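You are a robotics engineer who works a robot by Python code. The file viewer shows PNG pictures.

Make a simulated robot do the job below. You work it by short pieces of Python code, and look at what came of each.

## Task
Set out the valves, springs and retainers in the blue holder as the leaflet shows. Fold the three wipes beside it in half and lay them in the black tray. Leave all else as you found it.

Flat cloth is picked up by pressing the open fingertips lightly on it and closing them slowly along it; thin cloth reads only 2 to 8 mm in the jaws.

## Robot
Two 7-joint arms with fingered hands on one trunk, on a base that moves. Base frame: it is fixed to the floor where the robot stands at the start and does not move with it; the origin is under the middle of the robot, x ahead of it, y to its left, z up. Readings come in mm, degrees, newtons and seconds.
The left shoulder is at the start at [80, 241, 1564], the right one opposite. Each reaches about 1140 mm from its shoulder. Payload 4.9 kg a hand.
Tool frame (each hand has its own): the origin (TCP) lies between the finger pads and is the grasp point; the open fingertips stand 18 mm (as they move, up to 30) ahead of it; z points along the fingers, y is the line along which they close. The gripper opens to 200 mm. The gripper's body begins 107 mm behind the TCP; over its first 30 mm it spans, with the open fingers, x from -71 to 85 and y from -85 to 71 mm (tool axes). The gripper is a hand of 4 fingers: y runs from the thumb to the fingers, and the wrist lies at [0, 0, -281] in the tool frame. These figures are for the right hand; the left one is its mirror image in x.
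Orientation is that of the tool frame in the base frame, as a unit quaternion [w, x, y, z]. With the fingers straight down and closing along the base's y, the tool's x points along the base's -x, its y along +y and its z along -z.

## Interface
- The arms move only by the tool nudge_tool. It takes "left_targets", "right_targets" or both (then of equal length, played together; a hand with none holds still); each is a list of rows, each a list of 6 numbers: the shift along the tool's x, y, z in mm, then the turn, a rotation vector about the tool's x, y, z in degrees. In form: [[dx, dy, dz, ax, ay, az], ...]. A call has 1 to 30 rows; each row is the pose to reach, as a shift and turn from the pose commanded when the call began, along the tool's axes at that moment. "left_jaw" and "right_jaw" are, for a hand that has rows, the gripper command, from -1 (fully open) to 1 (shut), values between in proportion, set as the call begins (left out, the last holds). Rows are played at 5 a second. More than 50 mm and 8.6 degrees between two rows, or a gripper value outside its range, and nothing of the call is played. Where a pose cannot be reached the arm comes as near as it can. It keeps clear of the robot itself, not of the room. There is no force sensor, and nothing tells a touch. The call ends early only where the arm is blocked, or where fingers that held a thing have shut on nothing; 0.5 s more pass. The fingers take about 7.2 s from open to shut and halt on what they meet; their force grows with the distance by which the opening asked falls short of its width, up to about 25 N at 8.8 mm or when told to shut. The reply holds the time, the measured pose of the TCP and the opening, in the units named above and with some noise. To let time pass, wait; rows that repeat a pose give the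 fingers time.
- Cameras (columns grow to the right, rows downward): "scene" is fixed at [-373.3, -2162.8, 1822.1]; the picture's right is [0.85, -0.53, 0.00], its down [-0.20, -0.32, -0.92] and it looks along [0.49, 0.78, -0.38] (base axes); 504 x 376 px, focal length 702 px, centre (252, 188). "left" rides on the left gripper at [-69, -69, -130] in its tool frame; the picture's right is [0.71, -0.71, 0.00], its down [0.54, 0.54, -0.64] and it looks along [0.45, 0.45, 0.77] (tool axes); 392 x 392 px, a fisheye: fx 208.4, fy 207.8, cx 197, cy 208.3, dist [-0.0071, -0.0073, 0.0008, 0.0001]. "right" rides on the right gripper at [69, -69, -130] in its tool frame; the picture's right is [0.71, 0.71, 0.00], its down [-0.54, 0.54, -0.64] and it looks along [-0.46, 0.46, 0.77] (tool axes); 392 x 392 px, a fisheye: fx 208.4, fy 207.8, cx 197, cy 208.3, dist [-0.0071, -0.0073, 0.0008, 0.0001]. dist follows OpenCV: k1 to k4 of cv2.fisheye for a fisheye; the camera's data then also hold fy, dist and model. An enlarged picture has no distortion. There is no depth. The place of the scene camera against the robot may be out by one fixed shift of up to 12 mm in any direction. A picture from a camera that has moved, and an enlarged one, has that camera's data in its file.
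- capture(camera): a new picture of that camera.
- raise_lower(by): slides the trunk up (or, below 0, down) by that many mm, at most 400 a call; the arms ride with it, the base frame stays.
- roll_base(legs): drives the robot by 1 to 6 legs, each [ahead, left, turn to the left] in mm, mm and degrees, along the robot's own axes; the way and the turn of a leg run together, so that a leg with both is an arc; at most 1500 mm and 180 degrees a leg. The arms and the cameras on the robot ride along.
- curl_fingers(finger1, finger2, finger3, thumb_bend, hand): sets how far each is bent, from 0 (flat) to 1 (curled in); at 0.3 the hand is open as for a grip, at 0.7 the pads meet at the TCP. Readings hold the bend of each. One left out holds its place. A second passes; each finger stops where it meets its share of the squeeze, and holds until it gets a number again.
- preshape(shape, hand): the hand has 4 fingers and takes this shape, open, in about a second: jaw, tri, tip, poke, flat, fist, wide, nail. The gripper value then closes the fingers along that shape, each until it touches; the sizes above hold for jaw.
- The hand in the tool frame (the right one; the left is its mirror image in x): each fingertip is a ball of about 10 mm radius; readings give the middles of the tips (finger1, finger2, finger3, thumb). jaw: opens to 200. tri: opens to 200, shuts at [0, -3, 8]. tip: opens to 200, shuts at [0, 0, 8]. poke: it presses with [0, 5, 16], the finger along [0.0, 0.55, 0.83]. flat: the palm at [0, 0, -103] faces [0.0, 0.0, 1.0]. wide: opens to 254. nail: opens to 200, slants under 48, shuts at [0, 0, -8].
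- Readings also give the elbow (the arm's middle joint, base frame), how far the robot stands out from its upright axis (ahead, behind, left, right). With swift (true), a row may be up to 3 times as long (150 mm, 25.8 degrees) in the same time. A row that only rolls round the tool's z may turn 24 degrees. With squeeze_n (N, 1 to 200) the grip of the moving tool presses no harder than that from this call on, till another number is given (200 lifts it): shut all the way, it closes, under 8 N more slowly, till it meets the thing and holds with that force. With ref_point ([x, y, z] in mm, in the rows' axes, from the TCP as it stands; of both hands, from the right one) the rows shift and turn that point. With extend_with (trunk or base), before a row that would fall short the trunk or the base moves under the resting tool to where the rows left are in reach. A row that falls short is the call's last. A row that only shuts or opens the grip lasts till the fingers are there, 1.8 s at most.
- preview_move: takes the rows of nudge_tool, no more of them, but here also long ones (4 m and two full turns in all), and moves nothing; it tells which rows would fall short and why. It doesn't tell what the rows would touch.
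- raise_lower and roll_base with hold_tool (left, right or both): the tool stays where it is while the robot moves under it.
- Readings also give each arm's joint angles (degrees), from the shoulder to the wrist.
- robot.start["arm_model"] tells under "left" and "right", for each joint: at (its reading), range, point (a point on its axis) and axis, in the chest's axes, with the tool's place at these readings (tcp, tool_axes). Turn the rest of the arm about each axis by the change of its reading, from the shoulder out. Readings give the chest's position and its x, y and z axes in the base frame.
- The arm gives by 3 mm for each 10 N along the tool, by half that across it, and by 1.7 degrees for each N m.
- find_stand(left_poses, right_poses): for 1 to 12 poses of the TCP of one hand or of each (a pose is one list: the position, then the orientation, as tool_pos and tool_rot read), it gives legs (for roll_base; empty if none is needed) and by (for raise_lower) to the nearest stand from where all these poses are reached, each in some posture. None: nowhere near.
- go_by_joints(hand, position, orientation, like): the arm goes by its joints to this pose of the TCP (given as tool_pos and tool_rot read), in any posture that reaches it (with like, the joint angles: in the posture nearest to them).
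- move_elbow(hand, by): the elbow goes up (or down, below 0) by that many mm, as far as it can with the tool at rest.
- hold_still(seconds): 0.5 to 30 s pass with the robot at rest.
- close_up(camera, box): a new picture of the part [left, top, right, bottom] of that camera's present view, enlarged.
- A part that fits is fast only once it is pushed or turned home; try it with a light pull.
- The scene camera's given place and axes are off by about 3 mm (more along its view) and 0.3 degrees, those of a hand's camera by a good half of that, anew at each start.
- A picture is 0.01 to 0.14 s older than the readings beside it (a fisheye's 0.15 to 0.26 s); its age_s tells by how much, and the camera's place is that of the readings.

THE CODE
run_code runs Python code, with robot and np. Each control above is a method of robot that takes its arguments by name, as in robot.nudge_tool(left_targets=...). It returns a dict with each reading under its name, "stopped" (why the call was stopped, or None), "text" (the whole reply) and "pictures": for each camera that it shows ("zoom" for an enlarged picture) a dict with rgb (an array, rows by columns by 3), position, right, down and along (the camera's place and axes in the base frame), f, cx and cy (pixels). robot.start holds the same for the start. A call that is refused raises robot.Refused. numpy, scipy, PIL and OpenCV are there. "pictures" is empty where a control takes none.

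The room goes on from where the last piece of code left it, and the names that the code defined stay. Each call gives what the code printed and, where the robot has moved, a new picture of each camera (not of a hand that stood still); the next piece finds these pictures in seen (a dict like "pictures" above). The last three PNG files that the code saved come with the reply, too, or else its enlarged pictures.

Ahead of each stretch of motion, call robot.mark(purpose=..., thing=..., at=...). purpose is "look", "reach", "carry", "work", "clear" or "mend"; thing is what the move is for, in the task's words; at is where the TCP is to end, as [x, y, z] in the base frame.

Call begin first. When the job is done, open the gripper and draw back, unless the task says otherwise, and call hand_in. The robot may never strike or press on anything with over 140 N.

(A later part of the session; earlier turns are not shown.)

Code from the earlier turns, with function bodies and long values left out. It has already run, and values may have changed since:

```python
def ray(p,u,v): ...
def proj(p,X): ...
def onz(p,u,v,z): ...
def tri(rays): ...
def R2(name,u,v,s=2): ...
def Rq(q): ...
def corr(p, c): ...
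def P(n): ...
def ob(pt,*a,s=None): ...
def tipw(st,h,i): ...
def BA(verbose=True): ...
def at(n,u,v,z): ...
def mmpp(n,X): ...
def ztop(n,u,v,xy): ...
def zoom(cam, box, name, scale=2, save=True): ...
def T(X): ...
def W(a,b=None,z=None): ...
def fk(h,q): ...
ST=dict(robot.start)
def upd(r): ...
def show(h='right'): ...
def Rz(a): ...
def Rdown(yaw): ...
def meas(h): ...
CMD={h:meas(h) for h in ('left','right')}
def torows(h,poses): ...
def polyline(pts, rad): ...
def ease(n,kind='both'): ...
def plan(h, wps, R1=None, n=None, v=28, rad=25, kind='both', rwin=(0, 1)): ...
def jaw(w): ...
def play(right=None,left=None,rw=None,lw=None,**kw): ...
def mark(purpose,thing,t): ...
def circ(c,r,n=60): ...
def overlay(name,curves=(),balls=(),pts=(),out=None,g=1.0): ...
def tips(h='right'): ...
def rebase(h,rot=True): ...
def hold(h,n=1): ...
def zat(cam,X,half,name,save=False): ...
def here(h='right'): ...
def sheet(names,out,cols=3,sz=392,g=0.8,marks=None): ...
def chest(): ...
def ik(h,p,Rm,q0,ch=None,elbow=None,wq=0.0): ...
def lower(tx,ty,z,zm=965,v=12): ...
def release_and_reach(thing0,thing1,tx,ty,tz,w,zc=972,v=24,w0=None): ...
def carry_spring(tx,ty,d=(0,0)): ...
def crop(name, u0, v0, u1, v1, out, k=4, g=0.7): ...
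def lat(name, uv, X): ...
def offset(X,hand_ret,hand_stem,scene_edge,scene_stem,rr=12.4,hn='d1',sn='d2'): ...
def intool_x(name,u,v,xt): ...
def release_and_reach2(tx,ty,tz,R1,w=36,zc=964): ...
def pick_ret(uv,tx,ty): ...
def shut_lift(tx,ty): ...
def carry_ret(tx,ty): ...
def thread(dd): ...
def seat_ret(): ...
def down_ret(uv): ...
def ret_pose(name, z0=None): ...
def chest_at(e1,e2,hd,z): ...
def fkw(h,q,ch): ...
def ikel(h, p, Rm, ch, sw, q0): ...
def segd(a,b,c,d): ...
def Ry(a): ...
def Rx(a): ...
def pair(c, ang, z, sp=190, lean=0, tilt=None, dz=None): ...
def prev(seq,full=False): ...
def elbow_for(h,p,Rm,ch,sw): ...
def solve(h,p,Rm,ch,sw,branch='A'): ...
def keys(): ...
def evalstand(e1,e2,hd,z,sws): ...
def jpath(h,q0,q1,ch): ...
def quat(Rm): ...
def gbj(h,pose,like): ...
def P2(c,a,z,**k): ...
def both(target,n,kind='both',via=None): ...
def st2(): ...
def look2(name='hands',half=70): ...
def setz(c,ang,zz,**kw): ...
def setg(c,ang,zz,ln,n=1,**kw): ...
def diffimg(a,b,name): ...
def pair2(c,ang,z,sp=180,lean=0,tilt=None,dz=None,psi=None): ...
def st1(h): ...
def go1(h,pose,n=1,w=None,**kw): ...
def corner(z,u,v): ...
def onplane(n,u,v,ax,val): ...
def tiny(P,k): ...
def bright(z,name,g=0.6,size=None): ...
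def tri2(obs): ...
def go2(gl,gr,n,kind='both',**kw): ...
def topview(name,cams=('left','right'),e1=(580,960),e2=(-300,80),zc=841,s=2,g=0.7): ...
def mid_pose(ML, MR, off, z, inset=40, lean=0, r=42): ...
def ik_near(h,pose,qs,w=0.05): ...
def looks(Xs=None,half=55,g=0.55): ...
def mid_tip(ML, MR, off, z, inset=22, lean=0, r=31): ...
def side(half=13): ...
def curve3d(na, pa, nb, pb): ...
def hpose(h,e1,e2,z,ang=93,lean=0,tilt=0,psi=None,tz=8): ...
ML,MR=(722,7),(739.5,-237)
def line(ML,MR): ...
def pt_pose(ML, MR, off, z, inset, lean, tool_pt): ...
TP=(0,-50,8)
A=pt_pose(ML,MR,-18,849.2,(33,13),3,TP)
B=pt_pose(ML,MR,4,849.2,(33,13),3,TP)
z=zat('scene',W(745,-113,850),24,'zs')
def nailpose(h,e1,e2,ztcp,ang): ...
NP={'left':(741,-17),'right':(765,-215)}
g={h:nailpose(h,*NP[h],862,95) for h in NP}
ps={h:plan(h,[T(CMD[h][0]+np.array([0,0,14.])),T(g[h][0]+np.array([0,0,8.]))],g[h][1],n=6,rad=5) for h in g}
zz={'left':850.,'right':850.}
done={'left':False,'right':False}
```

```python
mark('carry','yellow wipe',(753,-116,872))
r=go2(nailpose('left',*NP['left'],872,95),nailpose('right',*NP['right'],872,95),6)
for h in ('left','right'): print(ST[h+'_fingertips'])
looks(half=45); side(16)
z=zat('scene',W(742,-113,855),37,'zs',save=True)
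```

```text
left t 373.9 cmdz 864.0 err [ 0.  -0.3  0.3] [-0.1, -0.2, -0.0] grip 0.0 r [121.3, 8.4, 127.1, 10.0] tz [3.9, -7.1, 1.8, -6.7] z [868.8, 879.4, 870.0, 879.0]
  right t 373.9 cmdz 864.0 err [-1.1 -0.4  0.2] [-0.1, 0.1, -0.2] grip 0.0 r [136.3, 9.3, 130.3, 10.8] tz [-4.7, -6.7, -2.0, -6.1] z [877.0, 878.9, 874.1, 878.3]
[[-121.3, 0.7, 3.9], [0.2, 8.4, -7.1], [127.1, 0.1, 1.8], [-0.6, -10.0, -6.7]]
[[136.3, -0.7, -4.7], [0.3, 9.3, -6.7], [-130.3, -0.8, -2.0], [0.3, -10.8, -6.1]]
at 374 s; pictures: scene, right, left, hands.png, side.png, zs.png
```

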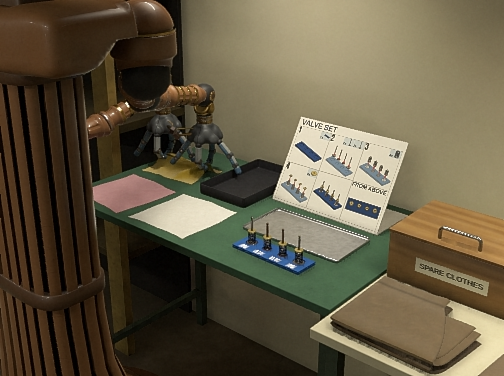

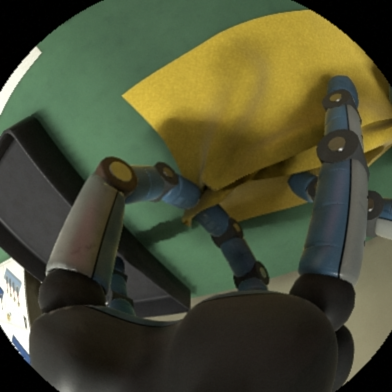

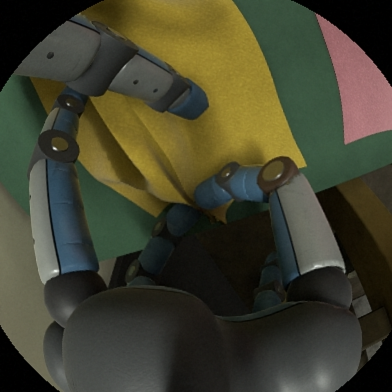

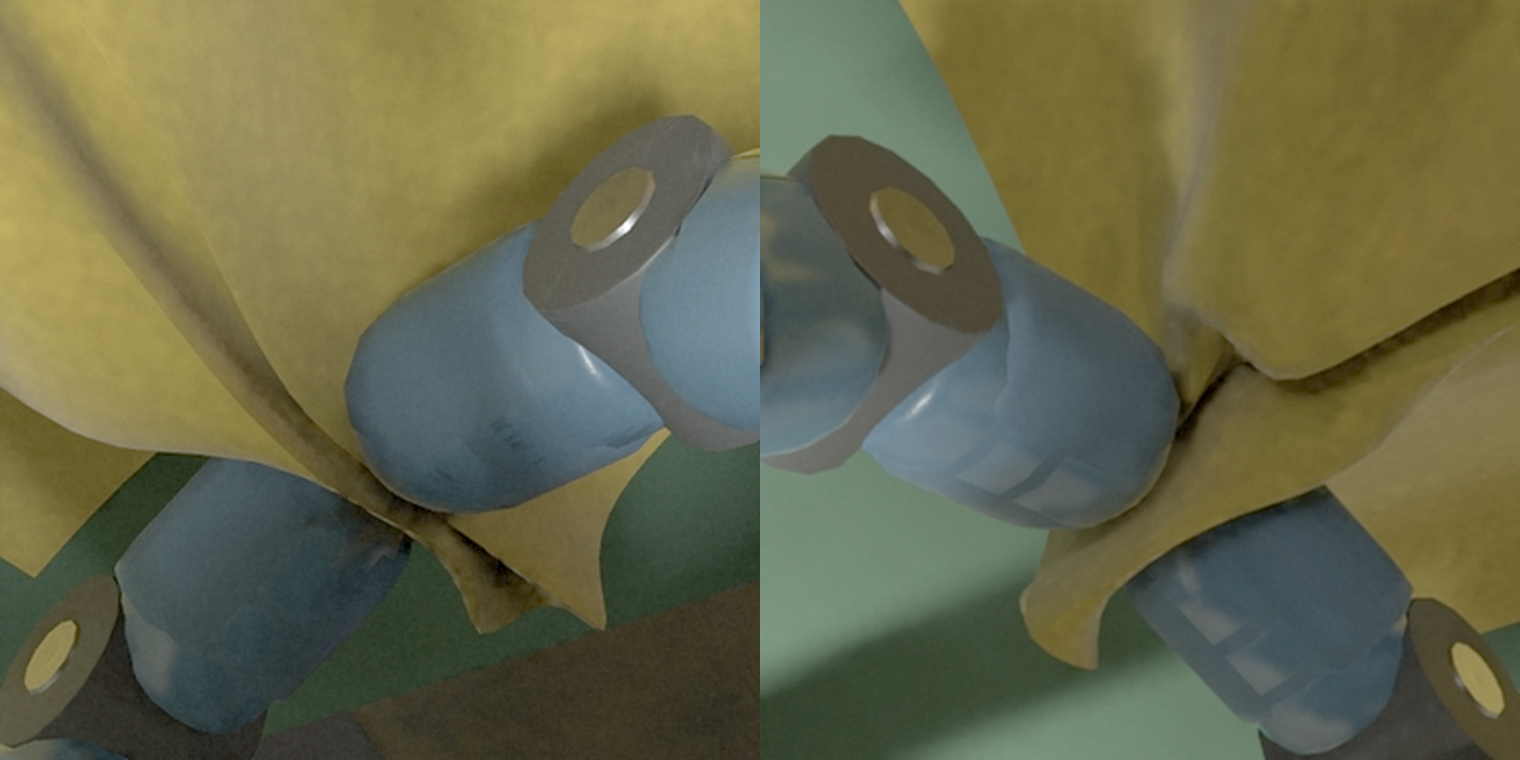

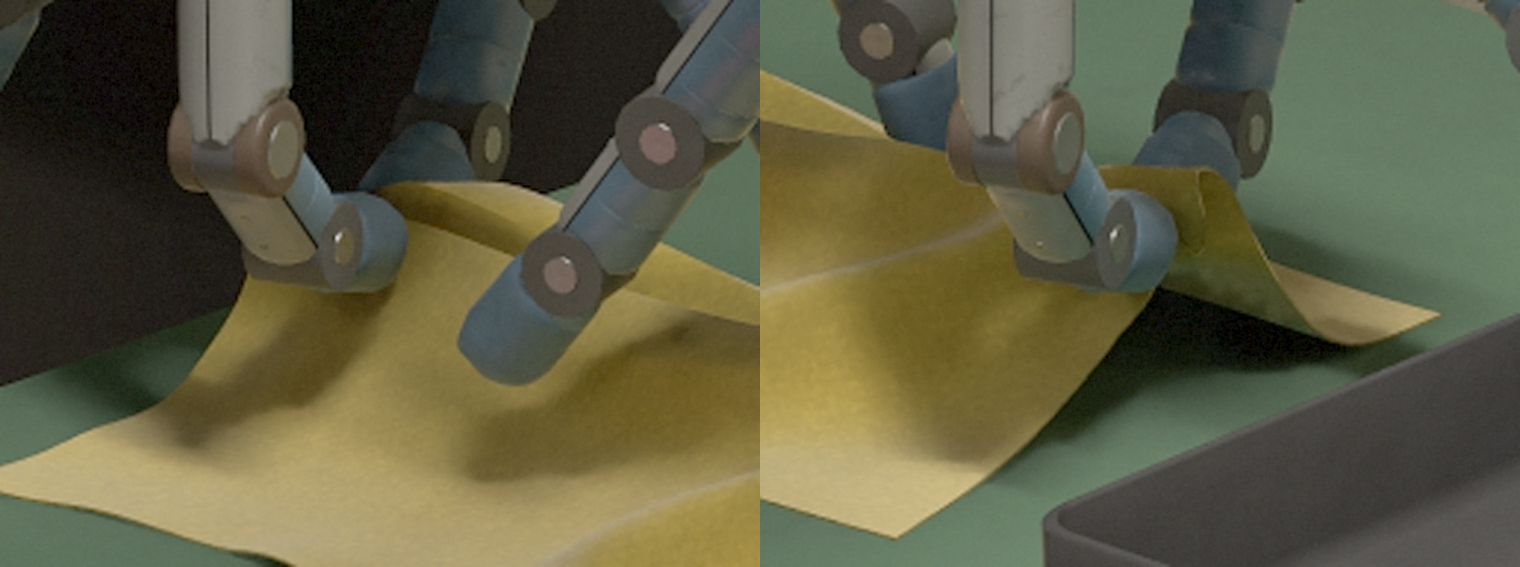

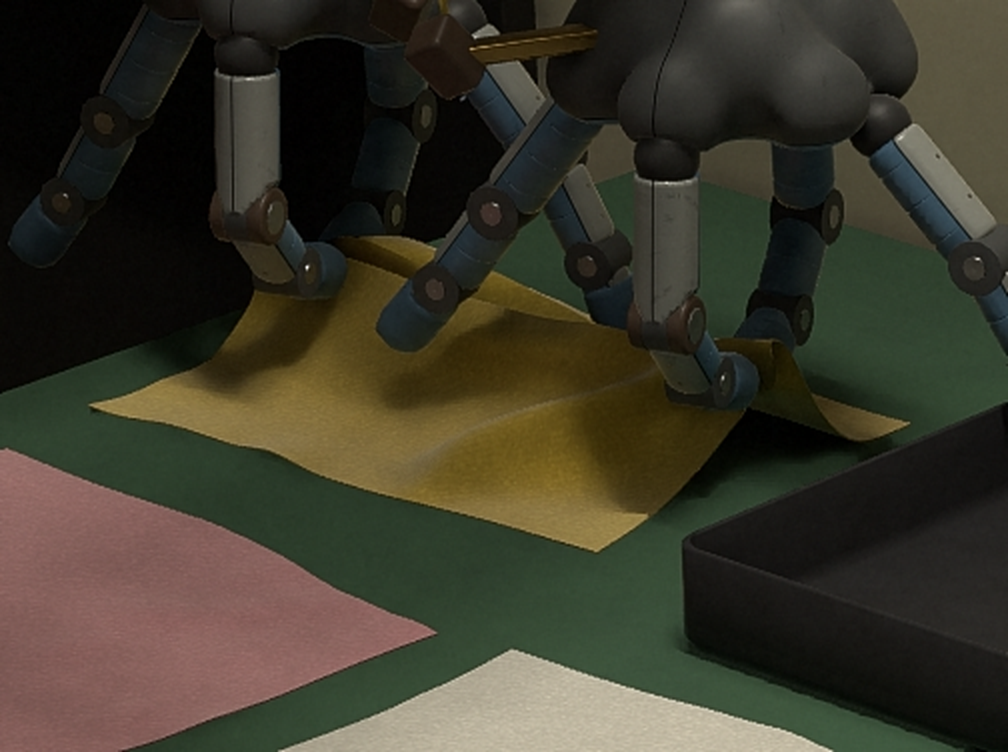

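```python
def pairN(c1,c2,z,ang,psi,sp=200):
    u=np.array([np.cos(np.radians(ang)),np.sin(np.radians(ang))])*sp/2
    return {h:hpose(h,c1+s*u[0],c2+s*u[1],z,ang,psi=psi,tz=0) for h,s in (('left',1),('right',-1))}
def curpair():
    l=T(CMD['left'][0]); r=T(CMD['right'][0]); d=l-r; ang=np.degrees(np.arctan2(d[1],d[0]))
    x=T(CMD['left'][0]+CMD['left'][1][:,0]*100)-l; psi=(ang-np.degrees(np.arctan2(x[1],x[0]))+180)%360-180
    return np.array([(l[0]+r[0])/2,(l[1]+r[1])/2,(l[2]+r[2])/2,ang,psi,np.hypot(d[0],d[1])])
from scipy.interpolate import PchipInterpolator
def pairpath(keys,n,kind='both',start=None):
    K=np.array([curpair() if start is None else start]+[list(k) for k in keys],float)
    w=np.array([1,1,1,2.2,1.2,0.5]); s=np.r_[0,np.cumsum(np.linalg.norm(np.diff(K,axis=0)*w,axis=1))]
    f=PchipInterpolator(s,K); vals=[f(e*s[-1]) for e in ease(n,kind)]
    ps=[pairN(*v) for v in vals]
    return ps
def playpair(ps,**kw):
    import io,contextlib
    with contextlib.redirect_stdout(io.StringIO()) as f: r=play(left=[p['left'] for p in ps],right=[p['right'] for p in ps],**kw)
    if r['stopped']: print(f.getvalue()[:700])
    st1('left'); st1('right'); return r
print(curpair())
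keys=[(755,-135,930,93,-16,201),(765,-200,1000,62,-26,202),(778,-330,1005,18,-42,202),(780,-440,990,1,-45,202),(780,-462,945,1,-45,202),(780,-358,866,1,-45,202)]
print(prev([pairN(*k) for k in keys]))
```

```text
[ 753.  -116.   872.    96.9  -14.1  199.4]
every row is in reach
at 374 s; pictures: scene
```

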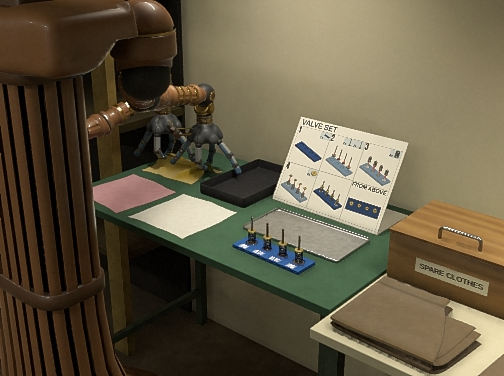

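```python
mark('carry','yellow wipe',(772,-380,1000))
ps=pairpath([(755,-135,930,93,-16,201),(762,-200,1000,62,-26,202),(770,-300,1005,22,-40,202),(772,-385,1000,1,-45,202)],26)
r=playpair(ps)
show('left'); show('right')
looks(half=70,g=0.7)
z=zat('scene',W(772,-385,940),40,'zs'); bright(z,'zs',0.7)
```

```text
STOPPED: stopped in row 1 (left hand): the arm was blocked; the commanded pose is now the measured one
right t 375.6 T [ 763.7 -216.9  872.5] err [  92.7  169.8 -127.5] rot err [-0.1, -0.06, 65.02] grip 0.0
left t 375.6 T [739.4 -25.3 867.6] err [-133.6  357.9 -132.4] rot err [0.27, 0.02, 64.66] grip 0.0
time_s: 375.6
left_tool_pos: [718.5, 176.3, 867.6]
left_tool_rot: [-0.002, 0.451, 0.893, 0.001]
left_grip_width: 0.0
left_shape: nail
left_bend: [0.22, 0.74, 0.17, 0.65]
left_fingertips: [[-121.3, 0.7, 3.9], [0.2, 8.4, -7.1], [127.1, 0.1, 1.8], [-0.6, -10.0, -6.7]]
left_joint angles: [55.5, 44.7, -68.4, 84.2, 41.4, -100.7, 35.2]
left_elbow: [305.0, 137.0, 1106.0]
right_tool_pos: [793.9, -1.5
  left t 375.6 cmdz 859.6 err [0. 0. 0.] [0.0, 0.0, 0.0] grip 0.0 r [121.3, 8.4, 127.1, 10.0] tz [3.9, -7.1, 1.8, -6.7] z [863.2, 874.7, 866.4, 874.3]
  right t 375.6 cmdz 864.5 err [0. 0. 0.] [0.0, 0.0, 0.0] grip 0.0 r [133.0, 9.3, 130.9, 10.8] tz [-1.6, -6.7, -1.7, -6.1] z [873.9, 879.2, 874.4, 878.6]
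t 375.6 left T [739.4 -25.3 867.6] W [718.5, 176.3, 867.6] q [-0.002, 0.451, 0.893, 0.001] grip 0.0 joints [55.5, 44.7, -68.4, 84.2, 41.4, -100.7, 35.2]
   tips [[-121.3, 0.7, 3.9], [0.2, 8.4, -7.1], [127.1, 0.1, 1.8], [-0.6, -10.0, -6.7]] [0.22, 0.74, 0.17, 0.65] elbowT [ 330.7   49.1 1106. ] chest [  41.7 -436.8 1413. ]
t 375.6 right T [ 763.7 -216.9  872.5] W [793.9, -1.5, 872.5] q [0.001, 0.448, 0.894, 0.0] grip 0.0 joints [-57.1, 68.7, 84.5, 43.0, -71.3, -77.8, -7.6]
   tips [[133.0, -0.4, -1.6], [0.3, 9.3, -6.7], [-130.9, -0.5, -1.7], [0.3, -10.8, -6.1]] [0.13, 0.74, 0.16, 0.65] elbowT [ 377.  -350.5 1254. ] chest [  41.7 -436.8 1413. ]
at 376 s; pictures: scene, left, hands.png, zs.png
```

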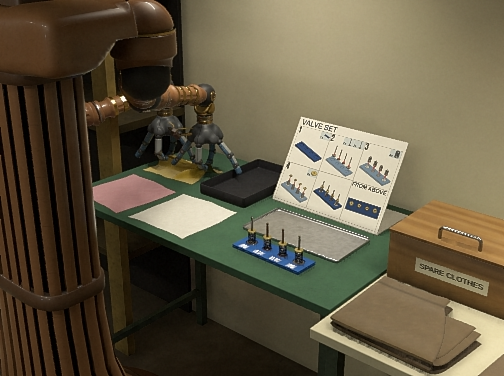

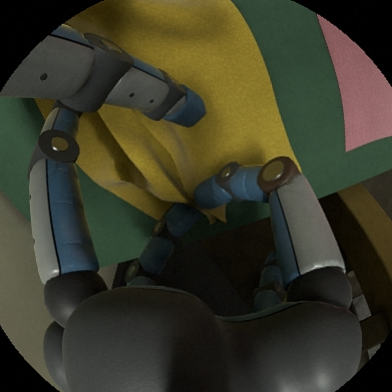

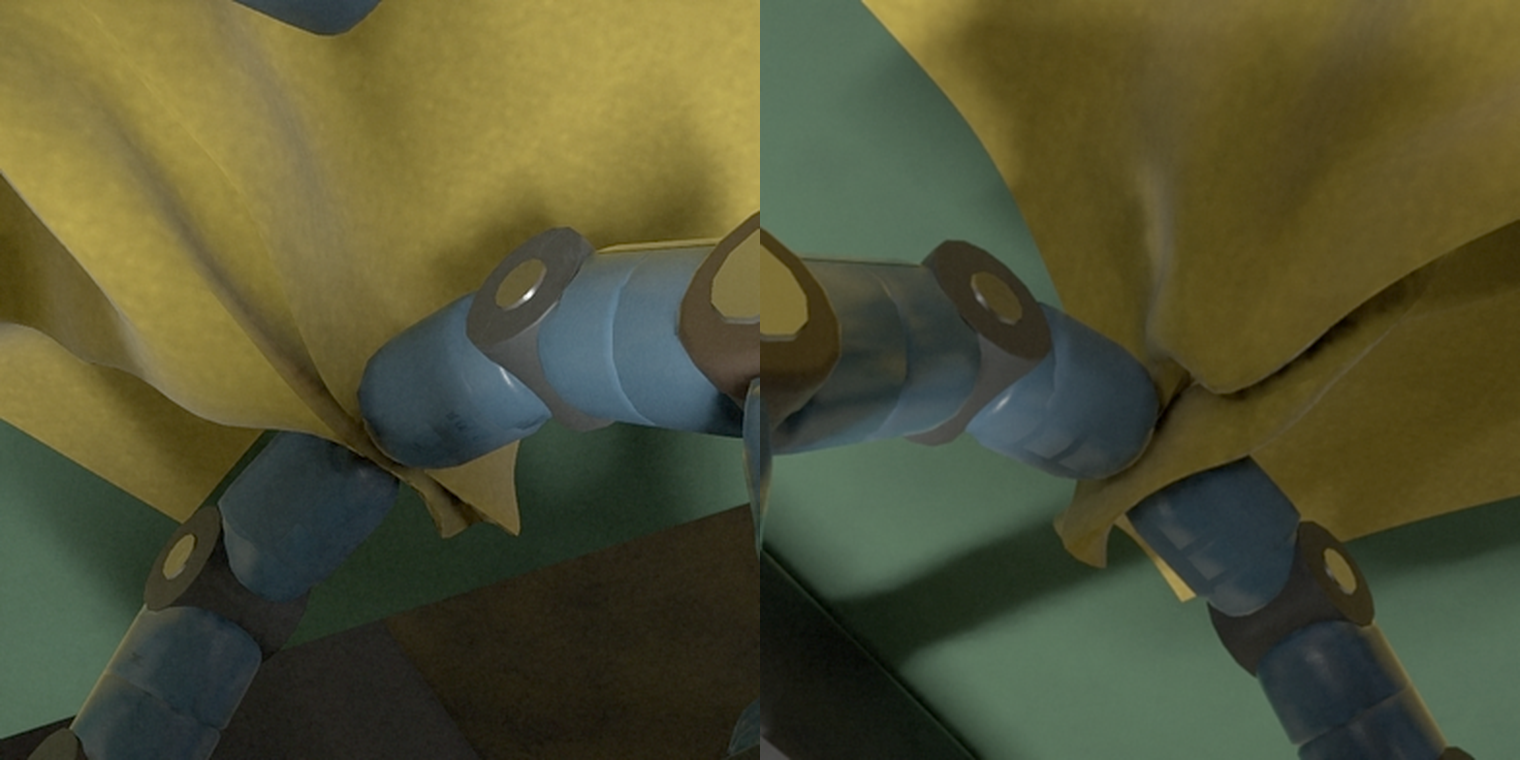

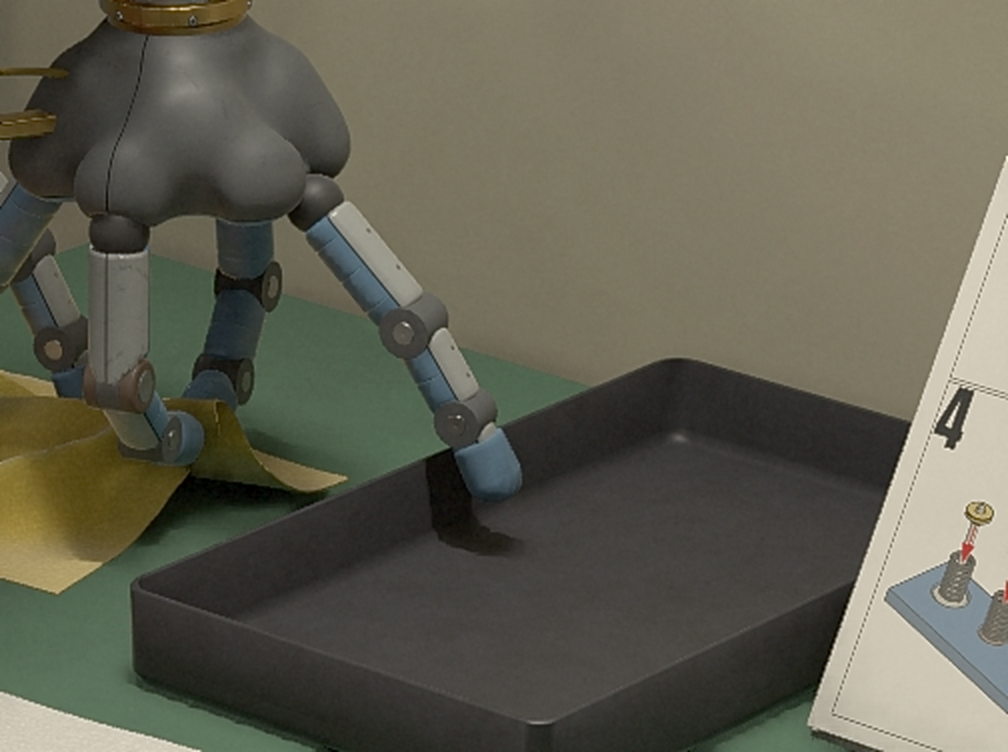

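```python
print(r['text'][-900:])
mark('mend','yellow wipe',T(CMD['left'][0]))
r=upd(robot.move_elbow(hand='left',by=-40)); show('left'); print(T(meas('left')[0]-CMD['left'][0]))
z=zat('scene',W(560,40,1080),70,'zs'); bright(z,'zs',0.7)
```

```text
2, 41.4, -100.7, 35.2]
left_elbow: [305.0, 137.0, 1106.0]
right_tool_pos: [793.9, -1.5, 872.5]
right_tool_rot: [0.001, 0.448, 0.894, 0.0]
right_grip_width: 0.0
right_shape: nail
right_bend: [0.13, 0.74, 0.16, 0.65]
right_fingertips: [[133.0, -0.4, -1.6], [0.3, 9.3, -6.7], [-130.9, -0.5, -1.7], [0.3, -10.8, -6.1]]
right_joint angles: [-57.1, 68.7, 84.5, 43.0, -71.3, -77.8, -7.6]
right_elbow: [458.0, -235.0, 1254.0]
left joints allow a turn about the tool's z of: [220.0, -160.0]
right joints allow a turn about the tool's z of: [180.0, -170.0]
trunk travel left (down, up): [-430.0, 410.0]
robot x, y, heading: [151.8, -409.1, 15.9]
stands out: [800.0, 300.0, 580.0, 350.0]
chest position: [158.7, -409.1, 1413.0]
chest axes: [[0.9615, 0.2749, -0.004], [-0.2749, 0.9615, -0.0018], [0.0034, 0.0029, 1.0]]
stopped in row 1 (left hand): the arm was blocked; the commanded pose is now the measured one
t 376.9 left T [739.4 -25.2 867.3] W [718.5, 176.5, 867.3] q [-0.002, 0.451, 0.893, -0.001] grip 0.0 joints [48.7, 36.8, -52.4, 84.3, 29.5, -106.4, 27.1]
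   tips [[-121.3, 0.7, 3.9], [0.2, 8.4, -7.1], [127.1, 0.1, 1.8], [-0.6, -10.0, -6.7]] [0.22, 0.74, 0.17, 0.65] elbowT [ 329.4   -3.5 1070. ] chest [  42.6 -435.8 1413. ]
[ 0.1  0.2 -0.3]
at 377 s; pictures: scene, zs.png
```

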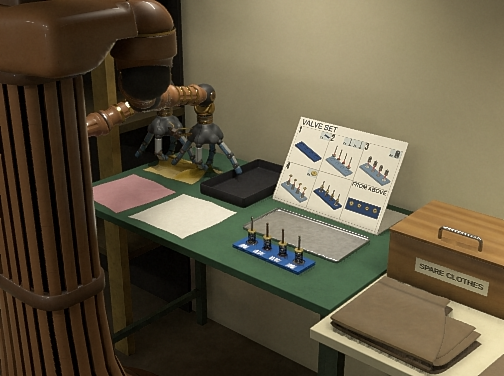

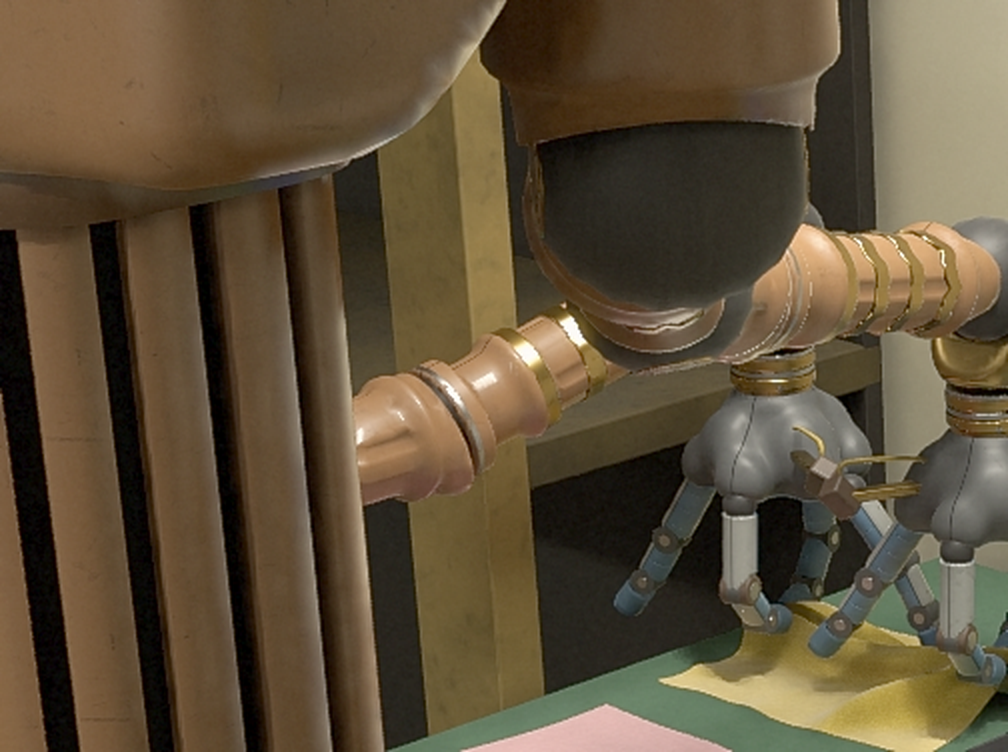

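```python
ch=chest()
def post_clear(el,wr):
    a=np.array(T(el)); b=np.array(T(wr)); s=np.linspace(0,1,60)[:,None]; X=a+(b-a)*s
    d1=np.maximum(np.maximum(550-X[:,0],X[:,0]-590),0); d2=np.maximum(64-X[:,1],0)
    return float(np.min(np.hypot(d1,d2)))
def scan(pose,h='left',sws=range(10,100,10)):
    out=[]
    for sw in sws:
        sh,el,wr,L=elbow_for(h,pose[0],pose[1],ch,sw)
        f=(wr-el)/np.linalg.norm(wr-el); j6=np.degrees(np.arccos(f@pose[1][:,2]))
        out.append(f'{sw}:j6={j6:.0f},e2={T(el)[1]:.0f},z={el[2]:.0f},cl={post_clear(el,wr):.0f}')
    return 'L=%d '%L+' | '.join(out)
for h in ('left','right'): rebase(h)
print(curpair())
print('now',scan(CMD['left']))
for k in [(755,-165,890,85,-18,201),(758,-200,905,75,-22,201),(762,-200,1000,62,-26,202),(770,-300,1005,22,-40,202),(772,-385,1000,1,-45,202),(772,-358,866,1,-45,202)]:
    print(k,scan(pairN(*k)['left']))
```

```text
[ 751.6 -121.2  869.8   97.2  -13.4  193.6]
now L=694 10:j6=106,e2=-84,z=1038,cl=111 | 20:j6=104,e2=-41,z=1049,cl=95 | 30:j6=102,e2=-0,z=1067,cl=78 | 40:j6=98,e2=38,z=1090,cl=59 | 50:j6=94,e2=71,z=1120,cl=43 | 60:j6=90,e2=100,z=1153,cl=28 | 70:j6=84,e2=122,z=1191,cl=16 | 80:j6=79,e2=137,z=1231,cl=7 | 90:j6=73,e2=145,z=1272,cl=0
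(755, -165, 890, 85, -18, 201) L=699 10:j6=107,e2=-97,z=1050,cl=142 | 20:j6=106,e2=-54,z=1061,cl=123 | 30:j6=103,e2=-14,z=1078,cl=101 | 40:j6=100,e2=24,z=1102,cl=80 | 50:j6=96,e2=56,z=1131,cl=61 | 60:j6=91,e2=83,z=1165,cl=44 | 70:j6=86,e2=104,z=1203,cl=30 | 80:j6=80,e2=118,z=1243,cl=19 | 90:j6=74,e2=125,z=1284,cl=12
(758, -200, 905, 75, -22, 201) L=707 10:j6=108,e2=-111,z=1061,cl=171 | 20:j6=106,e2=-70,z=1072,cl=147 | 30:j6=104,e2=-30,z=1089,cl=122 | 40:j6=100,e2=6,z=1113,cl=98 | 50:j6=96,e2=38,z=1142,cl=77 | 60:j6=92,e2=64,z=1175,cl=59 | 70:j6=86,e2=83,z=1212,cl=44 | 80:j6=81,e2=96,z=1252,cl=32 | 90:j6=75,e2=102,z=1292,cl=24
(762, -200, 1000, 62, -26, 202) L=706 10:j6=116,e2=-110,z=1103,cl=175 | 20:j6=114,e2=-69,z=1114,cl=145 | 30:j6=111,e2=-29,z=1132,cl=116 | 40:j6=108,e2=6,z=1156,cl=90 | 50:j6=103,e2=37,z=1186,cl=67 | 60:j6=98,e2=63,z=1221,cl=49 | 70:j6=93,e2=82,z=1259,cl=34 | 80:j6=87,e2=94,z=1300,cl=24 | 90:j6=82,e2=98,z=1343,cl=18
(770, -300, 1005, 22, -40, 202) L=758 10:j6=110,e2=-189,z=1145,cl=262 | 20:j6=109,e2=-155,z=1154,cl=228 | 30:j6=106,e2=-122,z=1169,cl=195 | 40:j6=104,e2=-93,z=1190,cl=166 | 50:j6=100,e2=-68,z=1215,cl=140 | 60:j6=96,e2=-48,z=1244,cl=119 | 70:j6=91,e2=-34,z=1276,cl=103 | 80:j6=87,e2=-25,z=1311,cl=93 | 90:j6=82,e2=-22,z=1346,cl=89
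(772, -385, 1000, 1, -45, 202) L=789 10:j6=105,e2=-255,z=1173,cl=324 | 20:j6=104,e2=-226,z=1181,cl=294 | 30:j6=102,e2=-200,z=1193,cl=267 | 40:j6=100,e2=-176,z=1211,cl=242 | 50:j6=97,e2=-156,z=1232,cl=221 | 60:j6=93,e2=-140,z=1257,cl=205 | 70:j6=90,e2=-129,z=1284,cl=193 | 80:j6=86,e2=-122,z=1313,cl=186 | 90:j6=81,e2=-121,z=1344,cl=185
(772, -358, 866, 1, -45, 202) L=815 10:j6=91,e2=-243,z=1142,cl=316 | 20:j6=90,e2=-220,z=1148,cl=292 | 30:j6=89,e2=-199,z=1158,cl=270 | 40:j6=87,e2=-180,z=1171,cl=250 | 50:j6=84,e2=-164,z=1187,cl=232 | 60:j6=82,e2=-152,z=1207,cl=219 | 70:j6=79,e2=-143,z=1228,cl=209 | 80:j6=76,e2=-139,z=1250,cl=203 | 90:j6=72,e2=-138,z=1274,cl=202
at 377 s; pictures: none, as the robot has not moved
```

```python
mark('carry','yellow wipe',(772,-385,1000))
ps=pairpath([(754,-160,895,88,-17,200),(760,-222,922,68,-24,201)],9)
r=playpair(ps); show('left')
if not r['stopped']:
    print(scan(CMD['left'],sws=(30,50,60,70,90)))
    ps=pairpath([(766,-265,980,42,-33,202),(770,-320,1003,16,-41,202),(772,-385,1000,1,-45,202)],16)
    r=playpair(ps); show('left'); show('right')
looks(half=70,g=0.7)
z=zat('scene',W(772,-385,940),40,'zs'); bright(z,'zs',0.7)
```

```text
left t 379.7 cmdz 914.0 err [-0.4 -0.3  0.5] [-0.1, -0.3, -0.2] grip 0.0 r [121.3, 8.4, 127.1, 10.0] tz [3.9, -7.1, 1.8, -6.7] z [919.3, 929.6, 919.9, 929.2]
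  right t 379.7 cmdz 914.0 err [-0.4 -0.   0.3] [-0.1, 0.1, -0.2] grip 0.0 r [133.0, 9.3, 130.9, 10.8] tz [-1.6, -6.7, -1.7, -6.1] z [924.1, 929.0, 923.8, 928.4]
t 379.7 left T [ 797.3 -129.2  922.5] W [802.4, 92.1, 922.5] q [0.003, 0.588, 0.809, -0.001] grip 0.0 joints [36.4, 44.5, -51.9, 80.7, 35.6, -107.6, 20.4]
   tips [[-121.3, 0.7, 3.9], [0.2, 8.4, -7.1], [127.1, 0.1, 1.8], [-0.6, -10.0, -6.7]] [0.22, 0.74, 0.17, 0.65] elbowT [ 400.8  -26.8 1111. ] chest [  42.5 -436.1 1412.2]
L=712 30:j6=105,e2=-42,z=1099,cl=134 | 50:j6=97,e2=24,z=1152,cl=87 | 60:j6=93,e2=50,z=1185,cl=67 | 70:j6=88,e2=69,z=1222,cl=52 | 90:j6=76,e2=85,z=1302,cl=32
  left t 384.4 cmdz 992.0 err [-0.6  0.2  1. ] [-0.1, -0.1, -0.1] grip 0.0 r [121.3, 8.4, 127.1, 10.0] tz [3.9, -7.1, 1.8, -6.7] z [997.2, 1008.1, 999.1, 1007.7]
  right t 384.4 cmdz 992.0 err [-0.3  0.6  0.1] [0.1, -0.2, -0.1] grip 0.0 r [131.3, 9.9, 130.9, 10.8] tz [-2.8, -5.6, -1.7, -6.1] z [1002.4, 1005.7, 1002.3, 1006.2]
t 384.4 left T [ 872.4 -383.1 1001. ] W [943.6, -131.9, 1001.0] q [0.001, 0.858, 0.514, 0.0] grip 0.0 joints [14.8, 73.2, -79.0, 60.8, 69.8, -90.9, 0.0]
   tips [[-121.3, 0.7, 3.9], [0.2, 8.4, -7.1], [127.1, 0.1, 1.8], [-0.6, -10.0, -6.7]] [0.22, 0.74, 0.17, 0.65] elbowT [ 540.9 -126.6 1293. ] chest [  43.  -437.3 1413.9]
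t 384.4 right T [ 670.8 -386.2 1000.1] W [750.4, -189.6, 1000.1] q [0.0, 0.858, 0.514, -0.002] grip 0.0 joints [-75.0, 74.8, 91.8, 96.5, -74.6, -89.9, 22.4]
   tips [[131.3, -0.2, -2.8], [0.9, 9.9, -5.6], [-130.9, -0.5, -1.7], [0.3, -10.8, -6.1]] [0.16, 0.74, 0.15, 0.65] elbowT [ 266.7 -273.7 1296. ] chest [  43.  -437.3 1413.9]
at 385 s; pictures: scene, right, left, hands.png, zs.png
```

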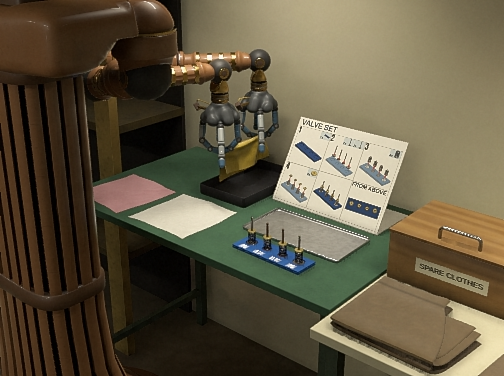

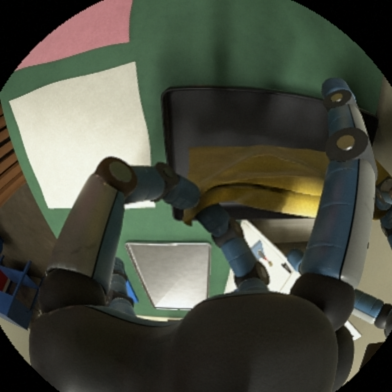

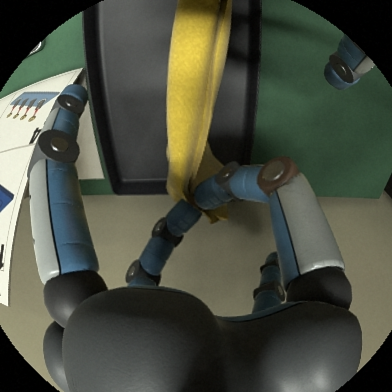

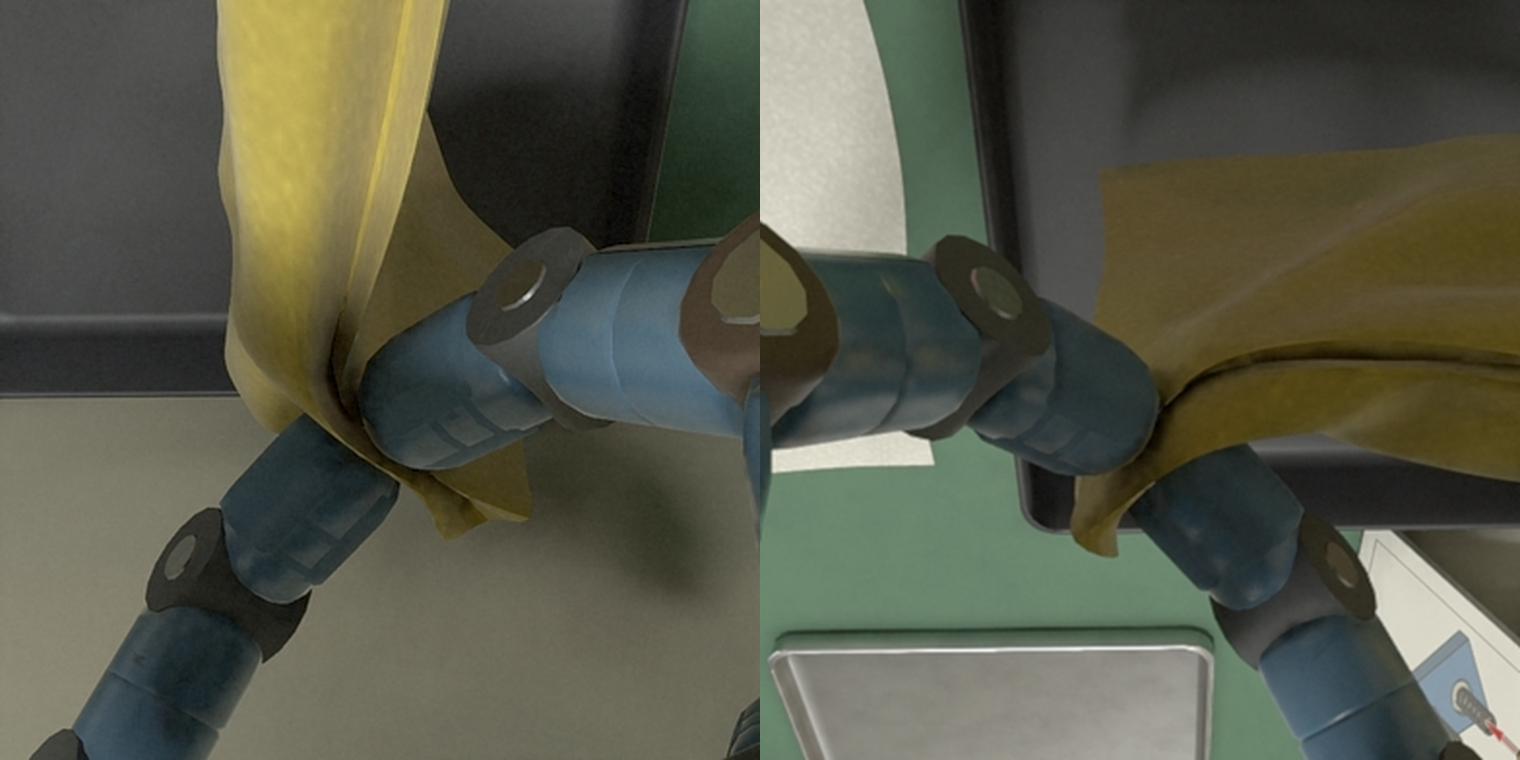

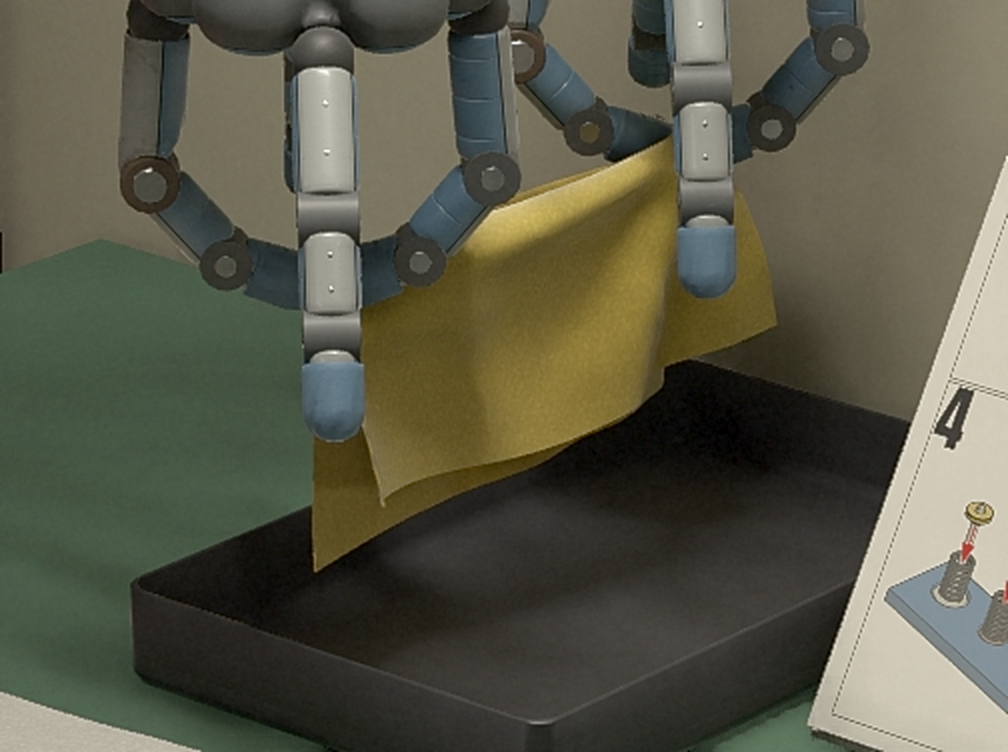

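```python
print('near, left layer',tri2([('zs',315,572),('zright',340*784/760,170*784/760)]))
for e1 in (645,655,665): print(e1,onplane('zs',315,572,0,e1),onplane('zs',383,505,0,e1))
for e2 in (-375,-385,-395,-405): print(e2,onplane('zs',776,323,1,e2),onplane('zs',600,430,1,e2),onplane('zs',383,505,1,e2))
z=zoom('right',[120,100,392,300],'zr',save=False); bright(z,'zr',0.55)
z=zoom('left',[100,0,330,230],'zl2',save=False); bright(z,'zl2',0.55)
```

```text
near, left layer (array([ 661.4, -391.6,  893.7]), [0.0, 0.0])
645 [ 645. -408.  903.] [ 645. -443.  939.]
655 [ 655. -398.  897.] [ 655. -433.  933.]
665 [ 665. -388.  892.] [ 665. -424.  928.]
-375 [ 944. -375.  912.] [ 838. -375.  896.] [ 715. -375.  900.]
-385 [ 932. -385.  917.] [ 827. -385.  901.] [ 705. -385.  906.]
-395 [ 920. -395.  923.] [ 816. -395.  907.] [ 695. -395.  912.]
-405 [ 908. -405.  929.] [ 805. -405.  913.] [ 684. -405.  917.]
at 385 s; pictures: zr.png, zl2.png
```

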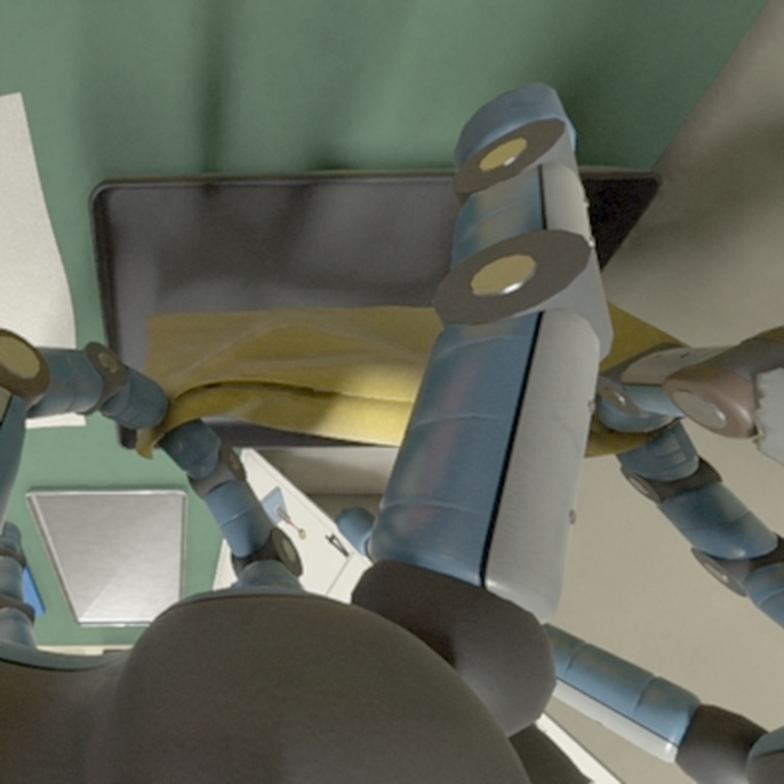

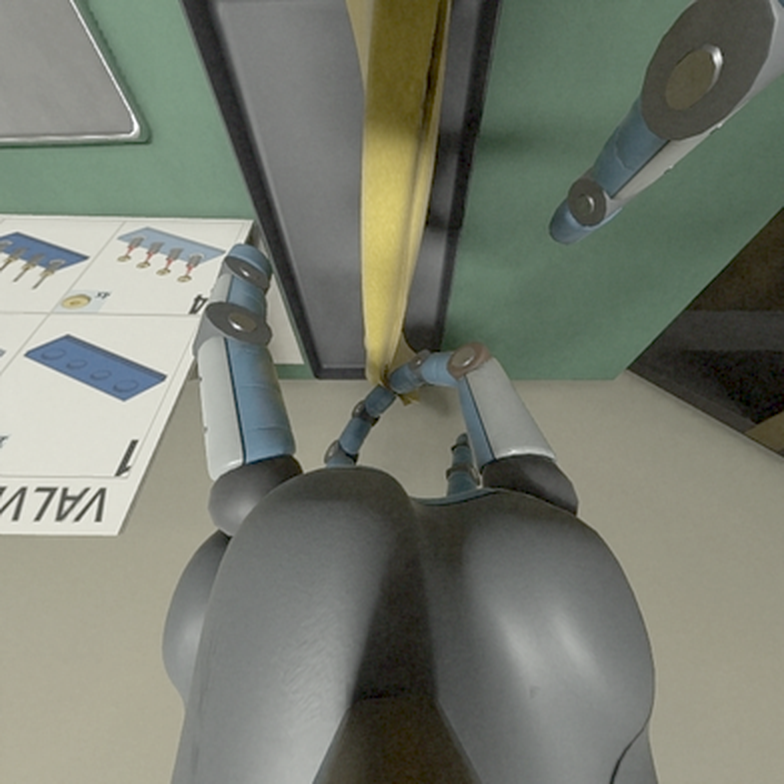

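```python
mark('carry','yellow wipe',(778,-372,873))
keys=[(772,-440,985,1,-45,202),(772,-455,953,1,-45,202),(772,-445,936,1,-45,202),(772,-452,921,1,-45,202),(775,-415,890,1,-47,202),(778,-372,873,1,-50,202)]
print(prev([pairN(*k) for k in keys]))
ps=pairpath(keys[:2],7)
ps+=pairpath(keys[2:4],5,start=np.array(keys[1]))
ps+=pairpath(keys[4:],10,start=np.array(keys[3]))
r=playpair(ps)
looks(half=90,g=0.6)
z=zat('scene',W(772,-405,870),32,'zs'); bright(z,'zs',0.7)
topview('top',e1=(600,980),e2=(-570,-270),zc=844,g=0.6)
```

```text
every row is in reach
  left t 390.6 cmdz 865.0 err [-0.5  0.2  1.1] [0.0, 0.0, 0.0] grip 0.0 r [131.0, 8.4, 135.5, 10.0] tz [-2.2, -7.1, -5.1, -6.7] z [876.3, 881.2, 879.2, 880.8]
  right t 390.6 cmdz 865.0 err [-0.1  0.1  0.2] [-0.1, -0.1, 0.0] grip 0.0 r [132.3, 9.9, 130.9, 10.8] tz [-1.9, -5.6, -1.7, -6.1] z [875.0, 878.8, 875.0, 879.3]
at 391 s; pictures: scene, right, left, hands.png, zs.png, top.png
```

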